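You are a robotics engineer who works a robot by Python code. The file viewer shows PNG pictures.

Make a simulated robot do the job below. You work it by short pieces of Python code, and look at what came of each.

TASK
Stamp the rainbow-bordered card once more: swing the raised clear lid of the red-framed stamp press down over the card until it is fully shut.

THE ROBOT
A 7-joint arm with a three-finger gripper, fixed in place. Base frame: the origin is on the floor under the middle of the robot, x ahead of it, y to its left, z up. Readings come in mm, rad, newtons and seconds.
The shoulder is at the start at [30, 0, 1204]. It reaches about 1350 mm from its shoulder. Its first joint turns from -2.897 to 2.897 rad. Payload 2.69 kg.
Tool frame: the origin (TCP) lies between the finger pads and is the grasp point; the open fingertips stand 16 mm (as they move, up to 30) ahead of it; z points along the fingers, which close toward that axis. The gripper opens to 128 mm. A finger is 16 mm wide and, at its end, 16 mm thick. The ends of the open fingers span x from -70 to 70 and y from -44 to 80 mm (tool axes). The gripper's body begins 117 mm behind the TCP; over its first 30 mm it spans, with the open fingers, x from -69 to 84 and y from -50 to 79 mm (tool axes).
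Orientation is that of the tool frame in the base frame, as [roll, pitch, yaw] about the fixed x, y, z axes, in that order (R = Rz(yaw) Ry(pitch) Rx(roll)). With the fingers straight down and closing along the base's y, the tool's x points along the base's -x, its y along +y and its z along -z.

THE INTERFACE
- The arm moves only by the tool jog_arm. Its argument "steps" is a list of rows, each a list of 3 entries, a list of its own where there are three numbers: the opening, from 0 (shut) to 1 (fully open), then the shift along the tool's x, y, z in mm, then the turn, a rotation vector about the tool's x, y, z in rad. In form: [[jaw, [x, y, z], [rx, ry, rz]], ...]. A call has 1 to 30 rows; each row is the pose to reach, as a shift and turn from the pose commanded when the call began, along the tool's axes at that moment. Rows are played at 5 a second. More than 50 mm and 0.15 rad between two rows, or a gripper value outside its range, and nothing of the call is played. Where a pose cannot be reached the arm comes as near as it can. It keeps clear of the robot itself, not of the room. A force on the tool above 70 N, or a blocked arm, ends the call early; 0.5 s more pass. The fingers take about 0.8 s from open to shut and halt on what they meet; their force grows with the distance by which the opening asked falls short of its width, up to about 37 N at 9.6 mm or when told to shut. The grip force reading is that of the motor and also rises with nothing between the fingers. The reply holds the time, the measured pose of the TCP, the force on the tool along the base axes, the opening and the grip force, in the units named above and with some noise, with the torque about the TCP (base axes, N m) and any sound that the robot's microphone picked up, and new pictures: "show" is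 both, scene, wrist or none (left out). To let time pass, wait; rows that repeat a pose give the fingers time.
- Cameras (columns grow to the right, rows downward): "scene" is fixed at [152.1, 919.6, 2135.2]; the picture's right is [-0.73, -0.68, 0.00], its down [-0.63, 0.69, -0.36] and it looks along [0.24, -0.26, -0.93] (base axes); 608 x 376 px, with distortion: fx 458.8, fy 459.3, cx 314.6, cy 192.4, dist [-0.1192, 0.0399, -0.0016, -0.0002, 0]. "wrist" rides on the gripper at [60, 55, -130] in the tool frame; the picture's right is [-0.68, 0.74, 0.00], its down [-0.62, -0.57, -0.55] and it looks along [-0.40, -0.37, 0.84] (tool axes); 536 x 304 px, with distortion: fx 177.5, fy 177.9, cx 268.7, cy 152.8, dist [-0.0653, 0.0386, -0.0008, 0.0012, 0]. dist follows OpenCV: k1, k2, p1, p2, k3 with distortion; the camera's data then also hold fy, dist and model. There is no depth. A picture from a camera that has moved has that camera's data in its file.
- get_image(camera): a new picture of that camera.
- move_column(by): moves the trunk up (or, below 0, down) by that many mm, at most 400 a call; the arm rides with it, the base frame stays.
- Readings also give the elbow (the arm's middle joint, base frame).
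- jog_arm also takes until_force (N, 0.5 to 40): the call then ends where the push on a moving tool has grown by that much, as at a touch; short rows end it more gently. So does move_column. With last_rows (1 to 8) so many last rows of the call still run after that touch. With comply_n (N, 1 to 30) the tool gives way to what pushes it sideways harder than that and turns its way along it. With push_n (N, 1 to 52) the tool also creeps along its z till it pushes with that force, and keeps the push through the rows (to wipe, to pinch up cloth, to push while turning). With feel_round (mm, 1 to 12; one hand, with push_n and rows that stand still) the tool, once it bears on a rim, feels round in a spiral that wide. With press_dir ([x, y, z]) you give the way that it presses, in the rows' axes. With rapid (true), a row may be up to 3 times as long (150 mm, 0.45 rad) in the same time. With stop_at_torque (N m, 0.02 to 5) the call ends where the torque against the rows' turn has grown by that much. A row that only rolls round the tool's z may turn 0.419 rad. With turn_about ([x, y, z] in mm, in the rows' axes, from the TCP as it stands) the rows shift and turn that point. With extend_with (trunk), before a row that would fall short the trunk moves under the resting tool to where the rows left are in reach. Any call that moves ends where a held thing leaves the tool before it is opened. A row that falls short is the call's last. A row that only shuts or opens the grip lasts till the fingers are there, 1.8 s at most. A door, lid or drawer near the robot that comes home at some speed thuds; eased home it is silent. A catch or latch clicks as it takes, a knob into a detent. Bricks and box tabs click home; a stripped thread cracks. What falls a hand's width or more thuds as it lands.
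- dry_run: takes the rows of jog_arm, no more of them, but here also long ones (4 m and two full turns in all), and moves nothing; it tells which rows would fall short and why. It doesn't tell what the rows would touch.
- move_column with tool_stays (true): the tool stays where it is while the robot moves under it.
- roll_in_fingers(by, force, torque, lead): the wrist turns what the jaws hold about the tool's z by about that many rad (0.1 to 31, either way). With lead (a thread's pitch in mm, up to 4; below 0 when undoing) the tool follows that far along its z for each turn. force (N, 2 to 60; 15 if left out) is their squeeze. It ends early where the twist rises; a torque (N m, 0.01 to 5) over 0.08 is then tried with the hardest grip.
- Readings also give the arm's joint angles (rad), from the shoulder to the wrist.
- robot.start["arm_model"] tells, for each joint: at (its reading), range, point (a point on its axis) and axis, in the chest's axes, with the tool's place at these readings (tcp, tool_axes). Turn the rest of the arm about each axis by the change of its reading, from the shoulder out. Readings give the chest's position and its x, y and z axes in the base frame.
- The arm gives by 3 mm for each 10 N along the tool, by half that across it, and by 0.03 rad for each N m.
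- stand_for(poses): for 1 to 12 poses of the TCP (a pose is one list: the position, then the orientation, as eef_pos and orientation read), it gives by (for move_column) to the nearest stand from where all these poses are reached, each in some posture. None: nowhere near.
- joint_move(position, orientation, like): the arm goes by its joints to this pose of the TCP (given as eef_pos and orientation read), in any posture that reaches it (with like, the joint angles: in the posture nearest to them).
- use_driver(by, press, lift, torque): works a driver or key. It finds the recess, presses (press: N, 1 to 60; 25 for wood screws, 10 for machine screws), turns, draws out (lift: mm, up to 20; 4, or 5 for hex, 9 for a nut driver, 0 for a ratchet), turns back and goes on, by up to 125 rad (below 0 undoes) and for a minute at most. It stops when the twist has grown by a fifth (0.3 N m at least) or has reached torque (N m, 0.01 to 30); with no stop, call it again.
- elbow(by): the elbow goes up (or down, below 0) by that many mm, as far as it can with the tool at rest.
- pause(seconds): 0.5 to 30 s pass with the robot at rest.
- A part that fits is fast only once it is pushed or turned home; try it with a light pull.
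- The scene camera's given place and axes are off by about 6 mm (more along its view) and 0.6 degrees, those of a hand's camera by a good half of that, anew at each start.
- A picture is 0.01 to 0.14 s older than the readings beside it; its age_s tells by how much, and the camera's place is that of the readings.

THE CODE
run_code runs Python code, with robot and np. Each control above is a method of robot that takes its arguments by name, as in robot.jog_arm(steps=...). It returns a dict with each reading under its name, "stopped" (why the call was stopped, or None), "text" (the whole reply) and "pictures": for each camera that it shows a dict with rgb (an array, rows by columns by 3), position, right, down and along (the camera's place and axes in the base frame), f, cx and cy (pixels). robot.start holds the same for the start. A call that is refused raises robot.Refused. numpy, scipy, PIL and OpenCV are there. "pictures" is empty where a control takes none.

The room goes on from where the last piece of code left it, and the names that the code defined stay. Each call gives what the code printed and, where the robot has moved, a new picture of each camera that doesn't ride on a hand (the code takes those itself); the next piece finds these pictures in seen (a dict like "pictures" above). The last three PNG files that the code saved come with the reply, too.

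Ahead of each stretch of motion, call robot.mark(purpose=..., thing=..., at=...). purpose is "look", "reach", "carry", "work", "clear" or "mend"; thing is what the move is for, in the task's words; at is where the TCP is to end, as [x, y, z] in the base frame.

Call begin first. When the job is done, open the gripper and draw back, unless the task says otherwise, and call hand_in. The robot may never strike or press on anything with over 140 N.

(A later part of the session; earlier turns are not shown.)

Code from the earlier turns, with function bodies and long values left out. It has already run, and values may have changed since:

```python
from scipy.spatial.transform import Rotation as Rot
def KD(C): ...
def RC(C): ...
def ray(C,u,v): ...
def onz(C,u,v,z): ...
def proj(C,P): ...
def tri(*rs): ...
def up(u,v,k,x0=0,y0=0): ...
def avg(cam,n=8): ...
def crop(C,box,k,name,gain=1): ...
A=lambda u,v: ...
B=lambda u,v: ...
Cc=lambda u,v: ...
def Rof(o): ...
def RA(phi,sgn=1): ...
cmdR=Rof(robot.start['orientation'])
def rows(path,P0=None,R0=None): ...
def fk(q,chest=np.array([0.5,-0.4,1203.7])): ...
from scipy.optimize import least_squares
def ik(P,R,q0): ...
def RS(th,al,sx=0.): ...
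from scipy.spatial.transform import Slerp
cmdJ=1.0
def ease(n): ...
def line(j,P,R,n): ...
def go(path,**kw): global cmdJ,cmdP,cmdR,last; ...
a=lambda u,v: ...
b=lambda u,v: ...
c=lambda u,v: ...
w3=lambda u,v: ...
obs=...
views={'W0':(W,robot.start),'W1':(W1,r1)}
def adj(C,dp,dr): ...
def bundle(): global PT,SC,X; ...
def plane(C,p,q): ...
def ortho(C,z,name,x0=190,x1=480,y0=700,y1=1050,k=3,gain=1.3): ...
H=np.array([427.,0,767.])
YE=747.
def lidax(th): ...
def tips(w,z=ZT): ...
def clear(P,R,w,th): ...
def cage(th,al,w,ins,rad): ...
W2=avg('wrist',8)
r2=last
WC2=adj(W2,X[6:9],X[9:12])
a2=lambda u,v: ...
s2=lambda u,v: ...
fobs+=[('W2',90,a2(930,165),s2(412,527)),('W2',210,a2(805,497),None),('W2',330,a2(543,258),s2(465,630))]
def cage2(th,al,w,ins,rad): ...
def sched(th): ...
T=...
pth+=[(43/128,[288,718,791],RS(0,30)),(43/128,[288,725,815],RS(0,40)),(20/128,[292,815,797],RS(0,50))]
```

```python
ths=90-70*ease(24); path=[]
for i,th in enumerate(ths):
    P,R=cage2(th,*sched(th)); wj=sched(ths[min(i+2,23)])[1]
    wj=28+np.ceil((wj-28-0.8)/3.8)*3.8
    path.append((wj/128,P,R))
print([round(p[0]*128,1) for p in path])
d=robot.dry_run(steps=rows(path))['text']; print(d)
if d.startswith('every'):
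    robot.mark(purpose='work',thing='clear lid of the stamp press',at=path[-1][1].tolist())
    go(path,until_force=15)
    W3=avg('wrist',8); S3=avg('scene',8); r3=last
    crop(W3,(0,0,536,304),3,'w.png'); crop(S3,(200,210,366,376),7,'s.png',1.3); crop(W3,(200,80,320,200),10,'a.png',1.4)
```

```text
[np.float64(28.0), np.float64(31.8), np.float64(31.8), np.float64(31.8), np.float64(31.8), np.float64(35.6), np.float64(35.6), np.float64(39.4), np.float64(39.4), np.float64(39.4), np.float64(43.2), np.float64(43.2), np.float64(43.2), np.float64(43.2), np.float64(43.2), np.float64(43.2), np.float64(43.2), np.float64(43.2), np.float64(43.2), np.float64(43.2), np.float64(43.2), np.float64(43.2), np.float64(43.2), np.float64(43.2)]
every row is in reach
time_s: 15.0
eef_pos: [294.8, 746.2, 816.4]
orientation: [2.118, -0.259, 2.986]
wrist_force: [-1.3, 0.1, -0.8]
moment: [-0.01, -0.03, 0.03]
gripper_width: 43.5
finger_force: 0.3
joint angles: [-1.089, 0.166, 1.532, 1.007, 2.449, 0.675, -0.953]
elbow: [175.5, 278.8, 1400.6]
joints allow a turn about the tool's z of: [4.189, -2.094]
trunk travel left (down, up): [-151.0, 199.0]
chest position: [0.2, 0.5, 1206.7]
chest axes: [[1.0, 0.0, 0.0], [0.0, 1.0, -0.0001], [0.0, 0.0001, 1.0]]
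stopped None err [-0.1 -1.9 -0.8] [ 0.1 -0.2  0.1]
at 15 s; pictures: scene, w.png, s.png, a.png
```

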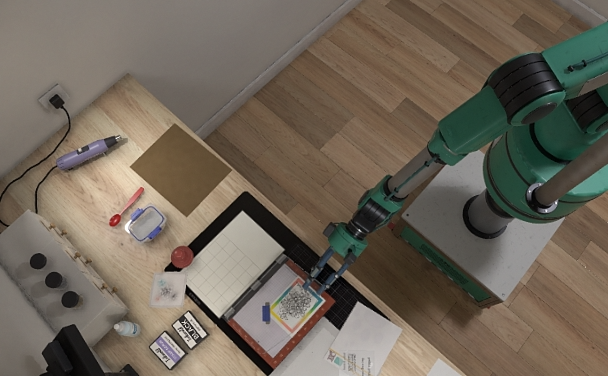

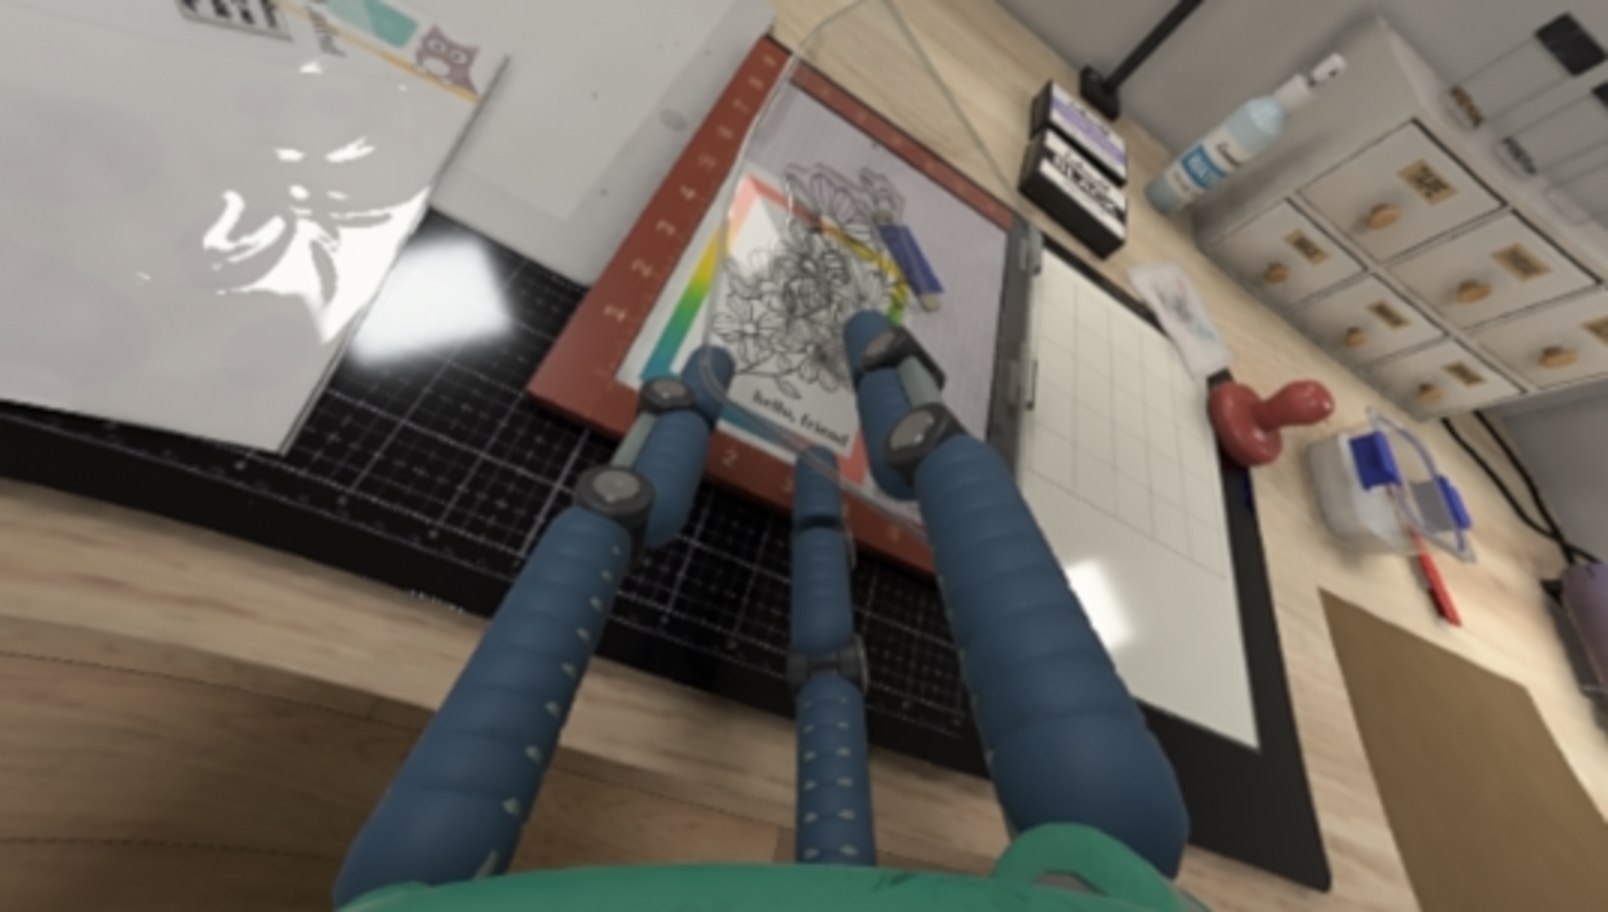

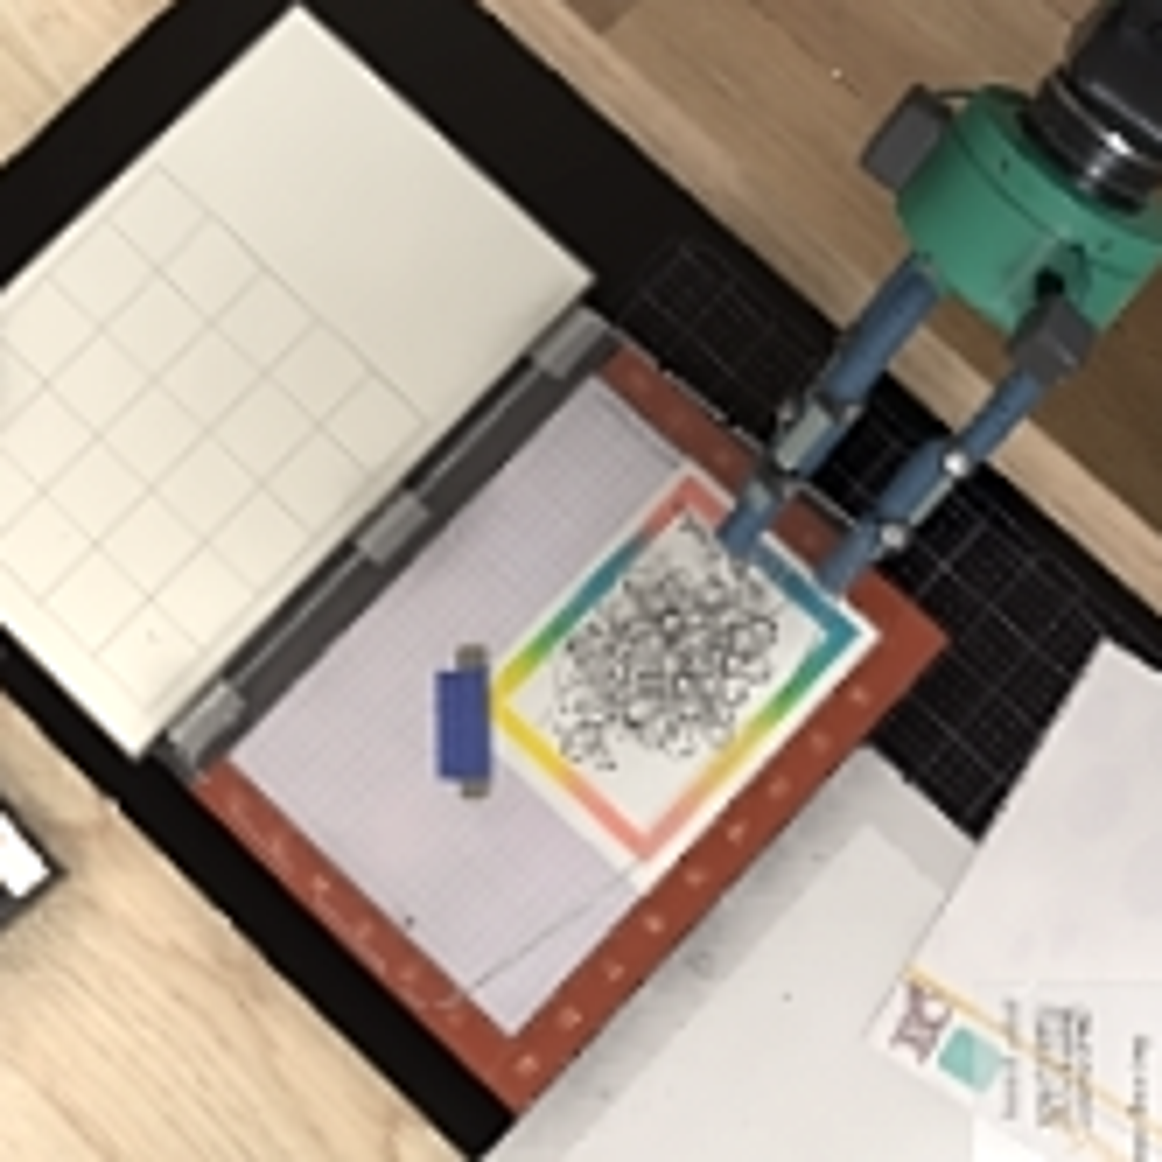

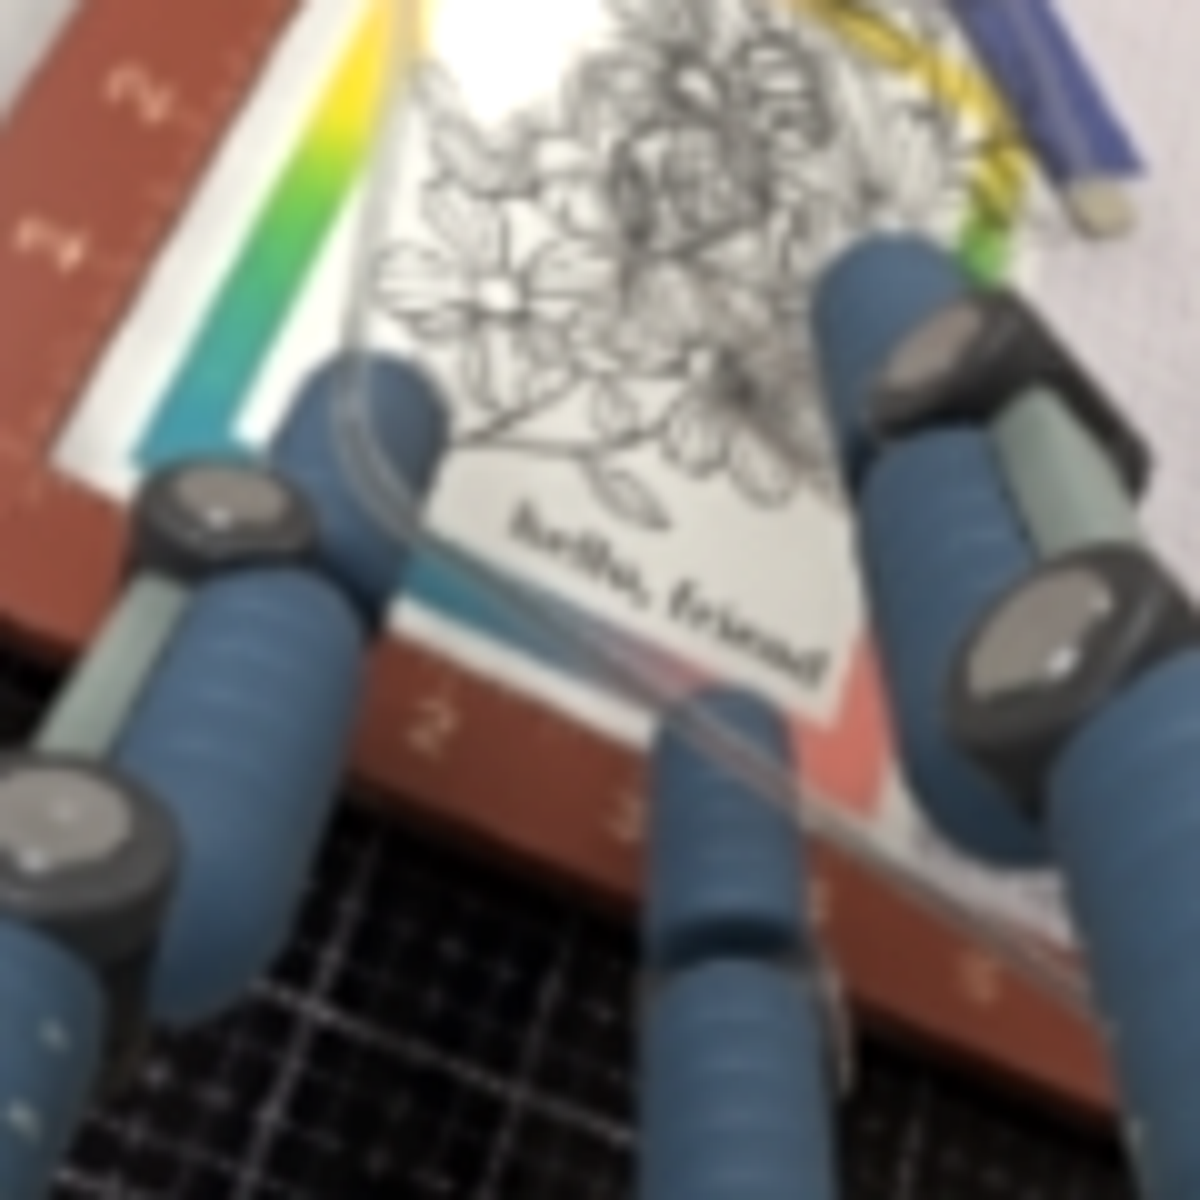

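```python
views['W3']=(W3,r3)
for n,uv in dict(redF0=w3(526,390),inF0=a(45,462),inF1=w3(786,81),redF1=w3(764,36),cblue=a(130,463),cpink=a(875,822),wm0=w3(1258,747),p0=w3(283,452)).items(): obs[n].append(('W3',uv))
obs['wm2']=[('S',A(642,397)),('W2',up(935,1052,9,225,45))]
fobs+=[('W3',90,a(892,308),None),('W3',210,a(725,748),None),('W3',330,a(372,425),None)]
bundle()
WC3=adj(W3,X[6:9],X[9:12])
print(S3['position'])
def ony(C,uv,y):
    o,d=ray(C,*uv); return o+d*(y-o[1])/d[1]
for y in (745,747,749):
  for uv in (a(450,552),a(730,745),a(1050,985)):
    p=ony(WC3,uv,y); q=p-H; print(y,p,np.degrees(np.arctan2(q[2],-q[0])-2/np.hypot(q[0],q[2])))
for y in (1003,1008,1013):
  for uv in (w3(888,3),w3(950,100),w3(1000,175)):
    p=ony(WC3,uv,y); q=p-H; print(y,p,np.degrees(np.arctan2(q[2],-q[0])-2/np.hypot(q[0],q[2])))
P3=np.array(r3['eef_pos']);R3=Rof(r3['orientation'])
print(tips(43.5)@R3.T+P3)
for th in (17,18,19,20,21,22,23): print(th,clear(P3,R3,43.5,th))
crop(W3,(230,0,360,130),9,'b.png',1.4)
```

```text
cost 22.244627701973663 [ 2.1  5.1 -1.8] [-0.2  0.3  0.1] [ 3.1  3.3 -0.5] [-0.3 -0.   0.1] [ 26.8   8.  749.8]
redF0 [215.  747.5 764.5] [0.8 1.8 1.6]
inF0 [238.1 765.8 764.2] [0.8 1.8 1.6]
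inF1 [239.4 989.6 764.1] [0.9 2.4 1.4]
redF1 [ 216.4 1012.5  764.8] [1.1 2.6 1.4]
cpink [344.7 770.8 763.8] [0.8 1.8 1.7]
cblue [245.5 770.3 764.4] [0.7 1.8 1.6]
cyel [341.3 898.7 764.3] [1.2 2.1 1.8]
lid0 [428.4 745.  937.3] [0.7 1.6 1.8]
lid1 [ 429.  1002.2  939.6] [1.  2.2 1.7]
wm0 [624.2 734.1 754.2] [0.9 1.4 1.7]
wm1 [ 434.9 1018.4  755. ] [1.4 2.5 2.4]
bm [664.8 681.7 754.1] [1.4 1.6 2.7]
p0 [166.9 702.6 753.6] [1.2 1.8 2.1]
p1 [ 17.8 677.3 752.9] [2.  2.2 2.1]
br0 [1027.9  673.9  749.6] [2.3 1.6 2.5]
br1 [751.6 660.2 749.6] [1.5 1.4 2.5]
tc [1316.9  652.7  749.7] [3.5 2.  2.5]
wm2 [434.8 734.7 756.1] [0.8 1.6 4.2]
[ 0.5  1.3 -0.3 -0.4  0.7  0.2  1.2  1.3 -0.2 -1.4 -0.1  0.5  0.   1.1
 -1.1  0.2 -0.6  1.3 -0.2 -0.2 -0.5  0.2  1.2 -0.5  0.  -0.4  0.5  0.5
  0.4  0.2 -0.6  0.3  0.5  0.1 -0.9 -0.2 -0.6 -0.7 -0.3  0.4  0.5 -0.
 -1.1 -1.1 -0.   0.2  0.6 -0.2  0.6  0.6  0.  -0.3  0.   0.1  0.2  0.4
 -0.1 -0.1 -0.2 -0.   0.2  0.2  0.1  2.3  0.   0.7  0.  -0.3 -0.3 -0.2
 -0.1 -0.1  0.1 -0.2 -0.3 -2.5  0.3  0.2 -0.7 -0.6  1.  -0.8  0.1  0.2
  0.9 -0.9 -0.5 -0.1  0.3 -0.2  0.  -0.5 -0.4  0.2  0.1 -0.1  0.1 -0.1
 -0.2 -1.  -0.1  0.2  0.   0.1 -0.3  0.1 -0.2 -0.4 -0.7 -0.2 -0.4  0.1
  0.3  0.1  0.4  0.6 -0.   0.  -0.3  0.6 -0.2 -0.1  0.3 -0.1 -0.7 -1.
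  0.1  0.5 -0.4 -0.4  0.2  0.4  0.6  1.3  0.9  0.6  0.2 -0.1 -0.8  1.
  0.4  0.   1.4 -0.4  1.  -1.   0.8 -0.1 -0.1 -0.   0.2  0.6  0.2 -0.1
 -0.4  0.1  0.4 -0.2 -0.3 -0.3  0.2  0.1]
[ 152.1  919.6 2135.2]
745 [274.9 745.  818.3] 17.909330437163902
745 [306.2 745.  809.7] 18.596478335844207
745 [354.6 745.  793.4] 18.53178878954181
747 [275.3 747.  815. ] 16.848128435237335
747 [307.5 747.  806.3] 17.28510764448554
747 [357.1 747.  789.5] 16.280139242484015
749 [275.8 749.  811.8] 15.76834327183612
749 [308.7 749.  802.8] 15.9260474554087
749 [359.6 749.  785.6] 13.801101598191247
1003 [ 270.1 1003.   819.4] 17.781151676931042
1003 [ 325.5 1003.   801.2] 17.57403319833869
1003 [ 378.6 1003.   784.7] 17.863499833715608
1008 [ 270.2 1008.   817.6] 17.187681476176135
1008 [ 326.5 1008.   799.1] 16.641002932445467
1008 [ 380.4 1008.   782.3] 15.875613166953904
1013 [ 270.4 1013.   815.7] 16.588913228208686
1013 [ 327.5 1013.   797. ] 15.67938642902344
1013 [ 382.2 1013.   780. ] 13.681706803112434
[[303.6 781.2 828.9]
 [315.  755.9 785.5]
 [265.8 763.7 798.6]]
17 [10.6  0.4 -1.8]
18 [8.2 2.2 0.8]
19 [5.9 3.9 3.3]
20 [3.5 5.7 5.9]
21 [1.1 7.4 8.4]
22 [-1.3  9.2 11. ]
23 [-3.7 10.9 13.5]
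at 15 s; pictures: b.png
```

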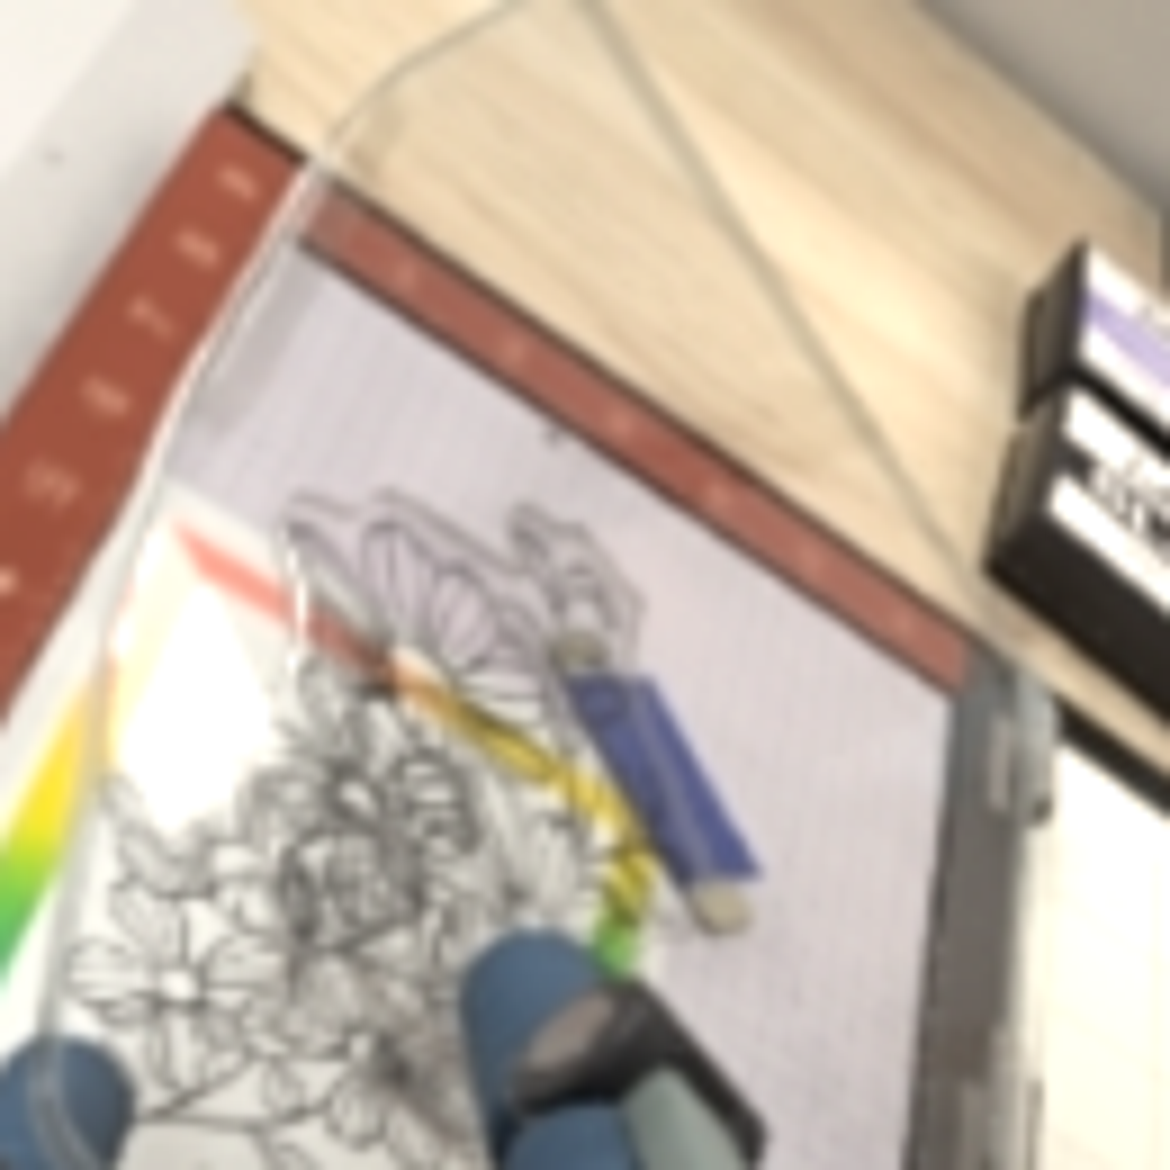

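```python
Es=[(314,760,781.7),(311,757.5,779.7),(307.5,754.5,777.2),(304.5,751.8,774.8),(302,749.7,772.8),(300.5,748.2,771),(300,747.1,769),(300,746.3,767.2),(300,745.6,765.5),(300,744.9,764.2),(300,744.2,763.4),(300,743.5,763),(300,742.7,763),(300,741.7,763),(300,740.2,763.3),(300,738,764.5)]
sl=Slerp([0,1],Rot.from_matrix([cmdR,RS(0,30)])); fr=[.08,.28,.52,.74,.9,.98]+[1]*10
path=[]
for E,s in zip(Es,fr):
    R=sl(s).as_matrix(); P=np.array(E)-R@tips(43.5,30)[1]+[0,1.6,0.7]; path.append((cmdJ,P,R)); print(P,(tips(43.5,30)@R.T+P-[0,1.6,.7])[2])
d=robot.dry_run(steps=rows(path))['text']; print(d)
if d.startswith('every'):
    robot.mark(purpose='work',thing='clear lid of the stamp press',at=path[-1][1].tolist())
    go(path,until_force=8)
    W4=avg('wrist',8); S4=avg('scene',8); r4=last
    crop(W4,(0,0,536,304),3,'w.png'); crop(S4,(200,210,366,376),7,'s.png',1.3); crop(W4,(200,80,320,200),10,'a.png',1.4)
```

```text
[293.4 746.5 816. ] [264.5 767.2 794. ]
[289.1 743.3 812.9] [260.7 763.1 789.4]
[284.2 739.4 808.9] [256.5 758.3 783.7]
[280.  735.9 805.1] [253.1 753.8 778.3]
[276.7 733.2 802.1] [250.5 750.5 774.2]
[274.8 731.3 799.7] [249.  748.4 771.3]
[274.2 730.2 797.6] [248.5 747.1 769. ]
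[274.2 729.4 795.8] [248.5 746.3 767.2]
[274.2 728.7 794.1] [248.5 745.6 765.5]
[274.2 728.  792.8] [248.5 744.9 764.2]
[274.2 727.3 792. ] [248.5 744.2 763.4]
[274.2 726.6 791.6] [248.5 743.5 763. ]
[274.2 725.8 791.6] [248.5 742.7 763. ]
[274.2 724.8 791.6] [248.5 741.7 763. ]
[274.2 723.3 791.9] [248.5 740.2 763.3]
[274.2 721.1 793.1] [248.5 738.  764.5]
every row is in reach
time_s: 17.7
eef_pos: [275.4, 732.2, 802.8]
orientation: [2.087, 0.003, 3.135]
wrist_force: [-0.8, -0.1, 1.9]
moment: [0.03, 0.01, -0.04]
gripper_width: 43.5
finger_force: 0.0
joint angles: [-1.108, 0.126, 1.63, 0.965, 2.498, 0.691, -1.286]
elbow: [162.1, 264.4, 1384.4]
joints allow a turn about the tool's z of: [4.363, -1.745]
trunk travel left (down, up): [-155.0, 195.0]
chest position: [0.1, 0.4, 1206.7]
chest axes: [[1.0, 0.0, 0.0], [0.0, 1.0, -0.0001], [0.0, 0.0001, 1.0]]
stopped in row 8: the force on the tool changed by as much as was asked; the commanded pose now lies on the row's line, as far along as the tool got
stopped stopped in row 8: the force on the tool changed by as much as was asked; the commanded pose now lies on the row's line, as far along as the tool got err [ 1.2 11.1  9.7] [ 0.4 -0.2 -0.4]
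at 18 s; pictures: scene, w.png, s.png, a.png
```

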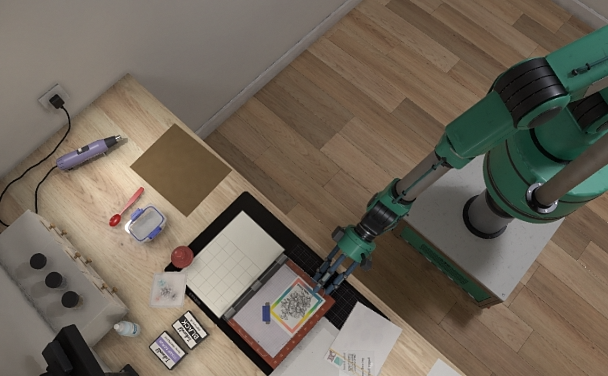

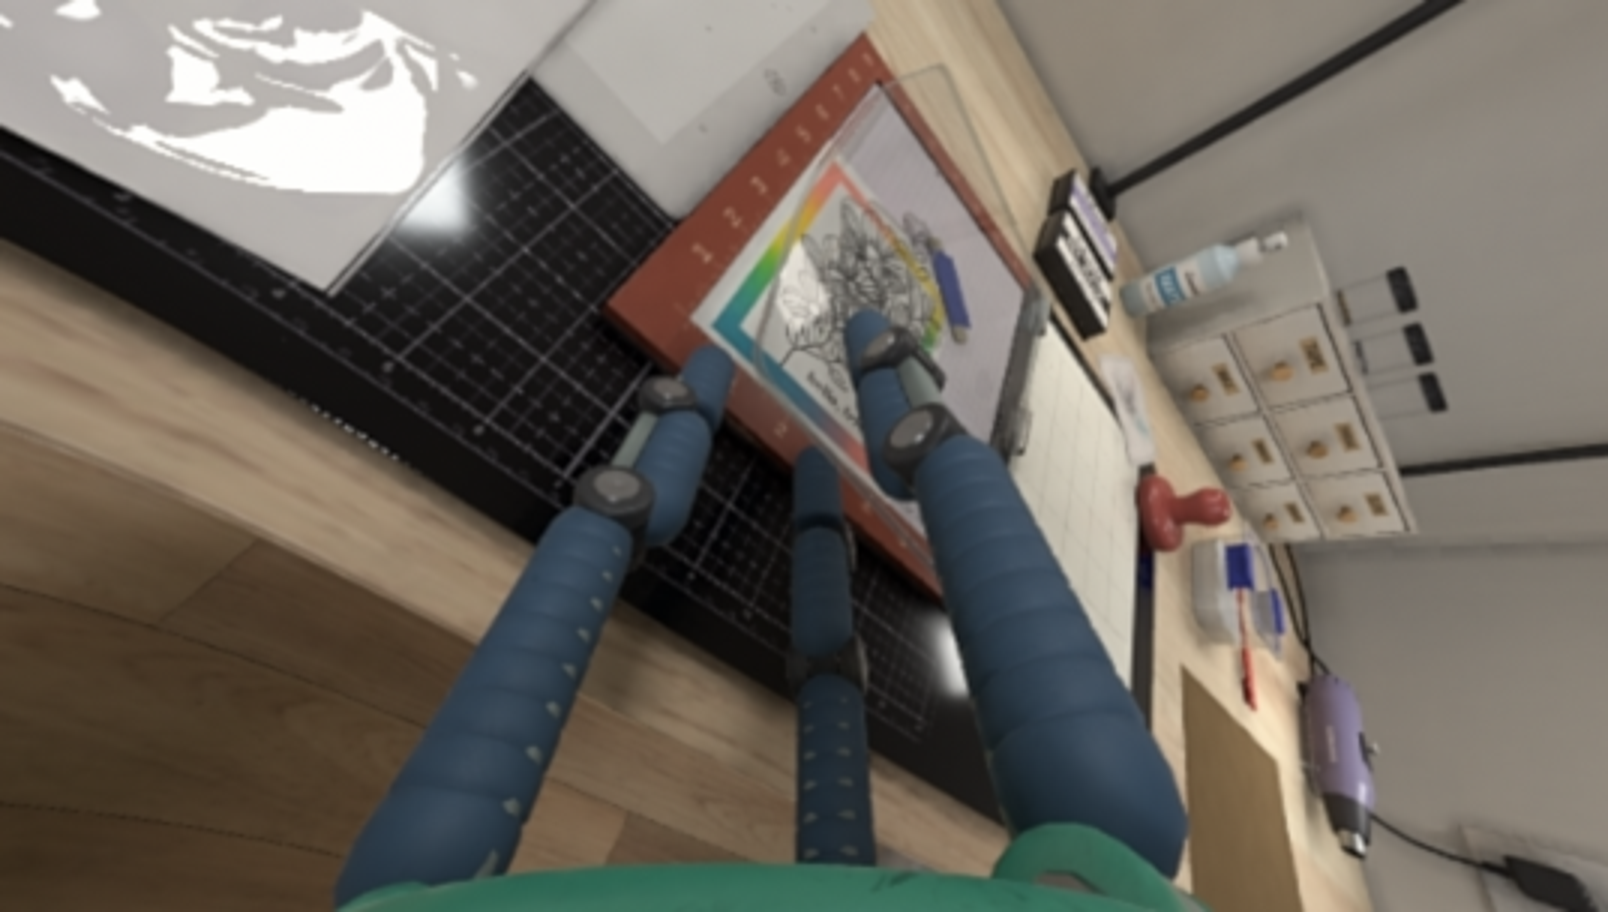

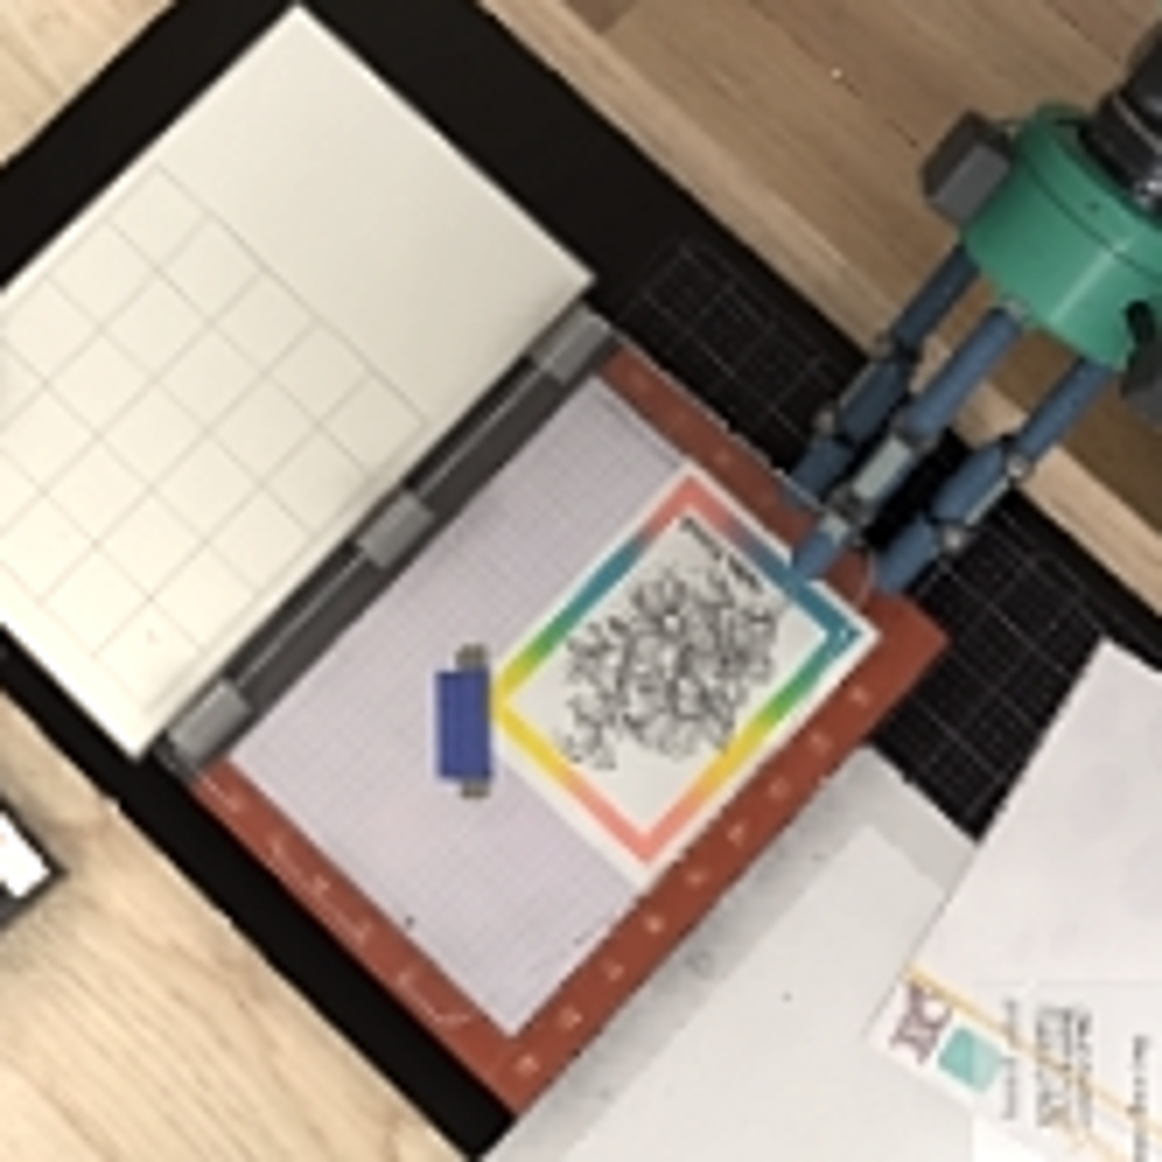

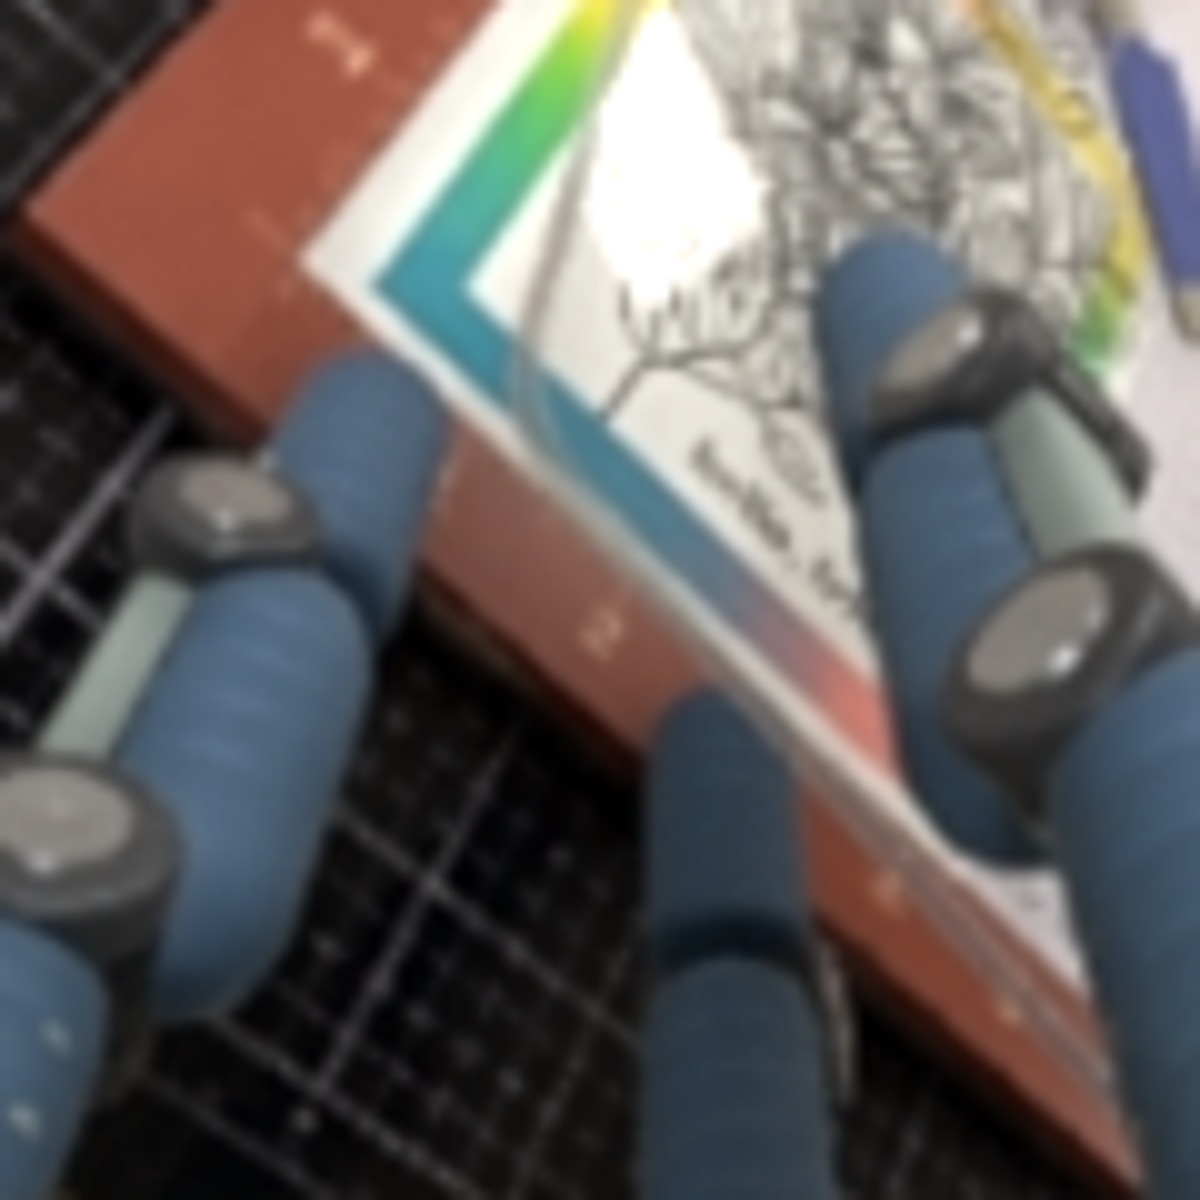

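```python
views['W4']=(W4,r4)
for n,uv in dict(redF0=a(20,210),inF0=a(297,262),cblue=a(372,289),redF1=w3(865,32),p0=w3(330,294)).items(): obs[n].append(('W4',uv))
fobs+=[('W4',90,a(892,308),None),('W4',210,a(722,748),None),('W4',330,a(372,425),None)]
bundle()
WC4=adj(W4,X[6:9],X[9:12])
for y in (744,745,747):
  for uv in (a(600,525),a(800,760),a(1080,1070)):
    p=ony(WC4,uv,y); q=p-H; print(y,p,np.degrees(np.arctan2(q[2],-q[0])-2/np.hypot(q[0],q[2])))
for uv in (w3(945,68),w3(985,165)):
    p=ony(WC4,uv,1003); q=p-H; print(p,np.degrees(np.arctan2(q[2],-q[0])-2/np.hypot(q[0],q[2])))
for uv in (a(20,210),a(250,415),a(630,748),a(830,925),a(1100,1165)): print(onz(WC4,*uv,PT['redF0'][2]))
P4=np.array(r4['eef_pos']);R4=Rof(r4['orientation'])
print(tips(43.5,26.8)@R4.T+P4)
crop(S4,(300,260,350,310),22,'s.png',1.6)
print((proj(SC,tips(43.5,30)@R4.T+P4)+.5-[300,260])*22)
```

```text
cost 25.9992453079006 [ 2.1  4.6 -2.7] [-0.2  0.3  0.1] [ 3.1  3.4 -1. ] [-0.3 -0.1  0.1] [ 26.3   7.9 750.3]
redF0 [214.6 747.4 765.1] [0.7 1.7 1.4]
inF0 [237.6 765.6 764.6] [0.6 1.8 1.3]
inF1 [239.3 989.3 764.5] [0.9 2.3 1.4]
redF1 [ 216.  1012.3  765.5] [0.9 2.4 1.3]
cpink [344.5 770.4 764.2] [0.8 1.7 1.6]
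cblue [245.2 770.  764.8] [0.6 1.8 1.4]
cyel [341.1 898.5 764.7] [1.2 2.  1.7]
lid0 [428.4 744.8 937.7] [0.7 1.6 1.8]
lid1 [ 429. 1002.  940.] [1.  2.2 1.7]
wm0 [624.1 733.8 754.4] [0.9 1.4 1.7]
wm1 [ 434.8 1018.1  755.5] [1.4 2.4 2.3]
bm [664.5 681.4 754.6] [1.4 1.6 2.6]
p0 [166.9 702.3 754.3] [0.9 1.7 1.6]
p1 [ 17.4 677.  753.6] [1.9 2.1 2.1]
br0 [1027.9  673.3  750. ] [2.3 1.6 2.4]
br1 [751.6 659.8 750.1] [1.5 1.4 2.4]
tc [1316.9  652.   750.1] [3.5 2.  2.4]
wm2 [434.7 734.4 756.5] [0.8 1.6 4.1]
[ 0.5  1.1 -0.4 -0.4  0.8  0.2  1.2  1.3 -0.4 -1.5 -0.3  0.6 -0.1  1.1
 -0.9  0.  -0.7  1.1 -0.2 -0.3 -1.4 -0.1  0.5  0.2  1.4 -0.6  0.  -0.6
  0.5  0.3 -0.3  0.   1.   0.2 -0.6  0.4  0.5  0.2 -0.8 -0.1 -0.9 -0.6
 -0.2  0.3  0.6 -0.2 -1.1 -1.1 -0.9 -0.3  1.6  0.2  0.6 -0.1  0.7  0.6
 -0.  -0.3  0.1  0.1  0.2  0.4 -0.  -0.2 -0.6  0.   0.4 -0.   0.2  0.2
  0.1  2.2  0.   0.8 -0.  -0.3 -0.3 -0.2 -0.1 -0.1  0.1 -0.2 -0.3 -2.4
  0.3  0.2 -0.6 -0.4  0.8 -0.8  0.1  0.2  0.9 -0.9 -0.4 -0.1  0.3 -0.3
 -0.1 -0.4 -0.4  0.2  0.1  0.1 -0.  -0.1  0.  -0.1 -0.2 -0.9 -0.1  0.3
  0.   0.1 -0.4  0.1 -0.2 -0.4 -0.7 -0.3 -0.4  0.1  0.3  0.1  0.4  0.5
 -0.   0.  -0.3  0.6  0.1 -0.1  0.3  0.  -0.7 -1.1  0.1  0.8 -0.2 -0.5
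  0.2  0.4  0.9  1.3  0.9  0.7  0.3  0.2 -0.5  1.   0.3  0.   1.7 -0.2
  1.  -0.7  1.   0.3 -0.3  0.3 -0.3 -0.9 -0.8 -0.2 -0.1 -0.1  0.1  0.6
  0.2  0.  -0.3  0.2  0.6 -0.3 -0.4 -0.4  0.2  0.1]
744 [269.3 744.  794.3] 9.121878998487286
744 [303.2 744.  788.8] 9.076833183331745
744 [362.1 744.  781.4] 10.824082776642033
745 [269.8 745.  793.1] 8.714152911501774
745 [304.1 745.  787.5] 8.554600320551211
745 [363.5 745.  780.1] 9.88231513665835
747 [270.8 747.  790.7] 7.888069689587993
747 [305.8 747.  784.9] 7.483747739358866
747 [366.4 747.  777.4] 7.846013110384416
[ 259.2 1003.   795.3] 8.904786043682508
[ 318.2 1003.   784.8] 8.249947206894571
[214.5 747.6 765.1]
[242.7 747.4 765.1]
[297.3 747.4 765.1]
[331.9 747.1 765.1]
[387.9 746.6 765.1]
[[275.6 770.2 815.4]
 [301.3 748.  776.7]
 [249.8 748.3 776.6]]
[[332.4 691.5]
 [301.8 483.8]
 [583.3 744.6]]
at 18 s; pictures: s.png
```

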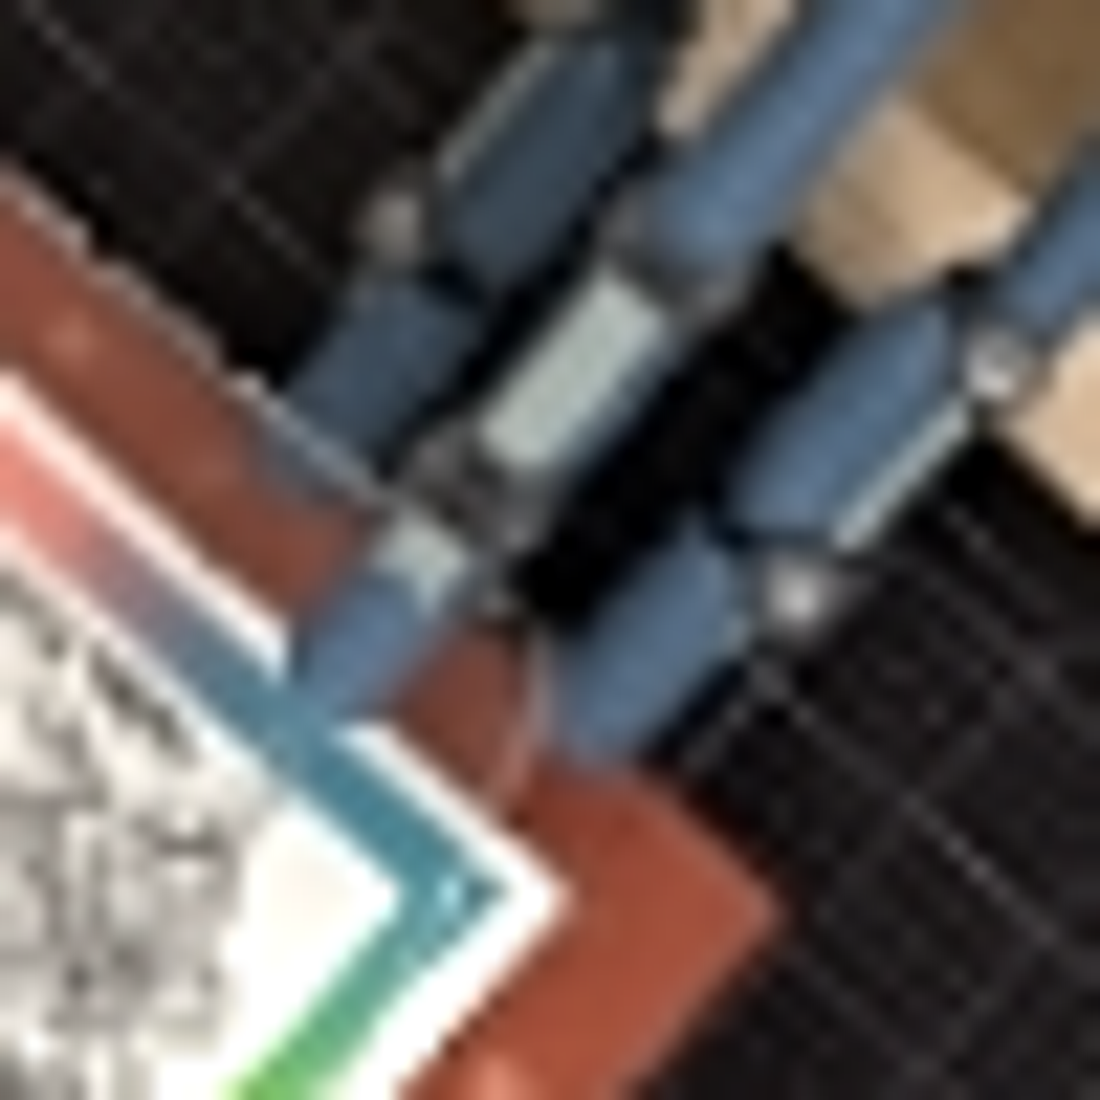

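```python
s7=lambda u,v:up(u,v,7,200,210); s22=lambda u,v:up(u,v,22,300,260)
for uw,us in [(a(228,500),s22(795,595)),(w3(620,488),s7(1017,467))]:
    p,e=tri(ray(WC4,*uw),ray(SC,*us)); t=R4.T@(p-P4); er=np.array([.866,-.5,0]); et=np.array([.5,.866,0])
    print(p,e,t,'radial',t@er,'tang',t@et,'other side',P4+R4@(t-2*(t@et)*et))
```

```text
[240.8 720.  794.6] [0.10959767072822281, 0.10959767072826476] [ 34.6 -13.2  -6.9] radial 36.53318704139893 tang 5.86933402466092 other side [246.6 714.9 785.8]
[240.  682.8 815.7] [0.4465360601101421, 0.4465360601101018] [ 35.  -13.2 -49.6] radial 36.94206868583824 tang 6.076750628693681 other side [246.1 677.6 806.5]
at 18 s; pictures: none, as the robot has not moved
```

```python
cmdP=P4.copy(); cmdR=RS(0,30)
offs=[(-9*np.sin(f)-0.5*min(1,f/0.5),0.5-8.5*(1-np.cos(f))) for f in np.radians([10,22,34,45,55,65,74,82,90])]+[(-10,-8.8),(-11,-9),(-12.3,-8.7),(-14,-7.5)]
path=[(cmdJ,cmdP+[0,dy,dz],cmdR) for dy,dz in offs]
robot.mark(purpose='work',thing='clear lid of the stamp press',at=path[-1][1].tolist())
go(path,until_force=10)
W5=avg('wrist',8); S5=avg('scene',8); r5=last
crop(W5,(0,0,536,304),3,'w.png'); crop(S5,(200,210,366,376),7,'s.png',1.3); crop(W5,(200,80,320,200),10,'a.png',1.4)
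```

```text
time_s: 20.6
eef_pos: [274.3, 717.6, 795.4]
orientation: [2.097, -0.001, 3.139]
wrist_force: [1.1, -0.3, 0.1]
moment: [0.0, -0.02, 0.01]
gripper_width: 43.3
finger_force: 0.1
joint angles: [-1.096, 0.113, 1.639, 0.984, 2.482, 0.702, -1.29]
elbow: [165.8, 264.0, 1387.3]
joints allow a turn about the tool's z of: [4.538, -1.745]
trunk travel left (down, up): [-155.0, 195.0]
chest position: [0.1, 0.3, 1206.7]
chest axes: [[1.0, 0.0, 0.0], [0.0, 1.0, 0.0], [0.0, 0.0, 1.0]]
heard: thud
stopped None err [-1.1 -0.6  0.1] [-0.1  0.1 -0.1]
at 21 s; pictures: scene, w.png, s.png, a.png
```

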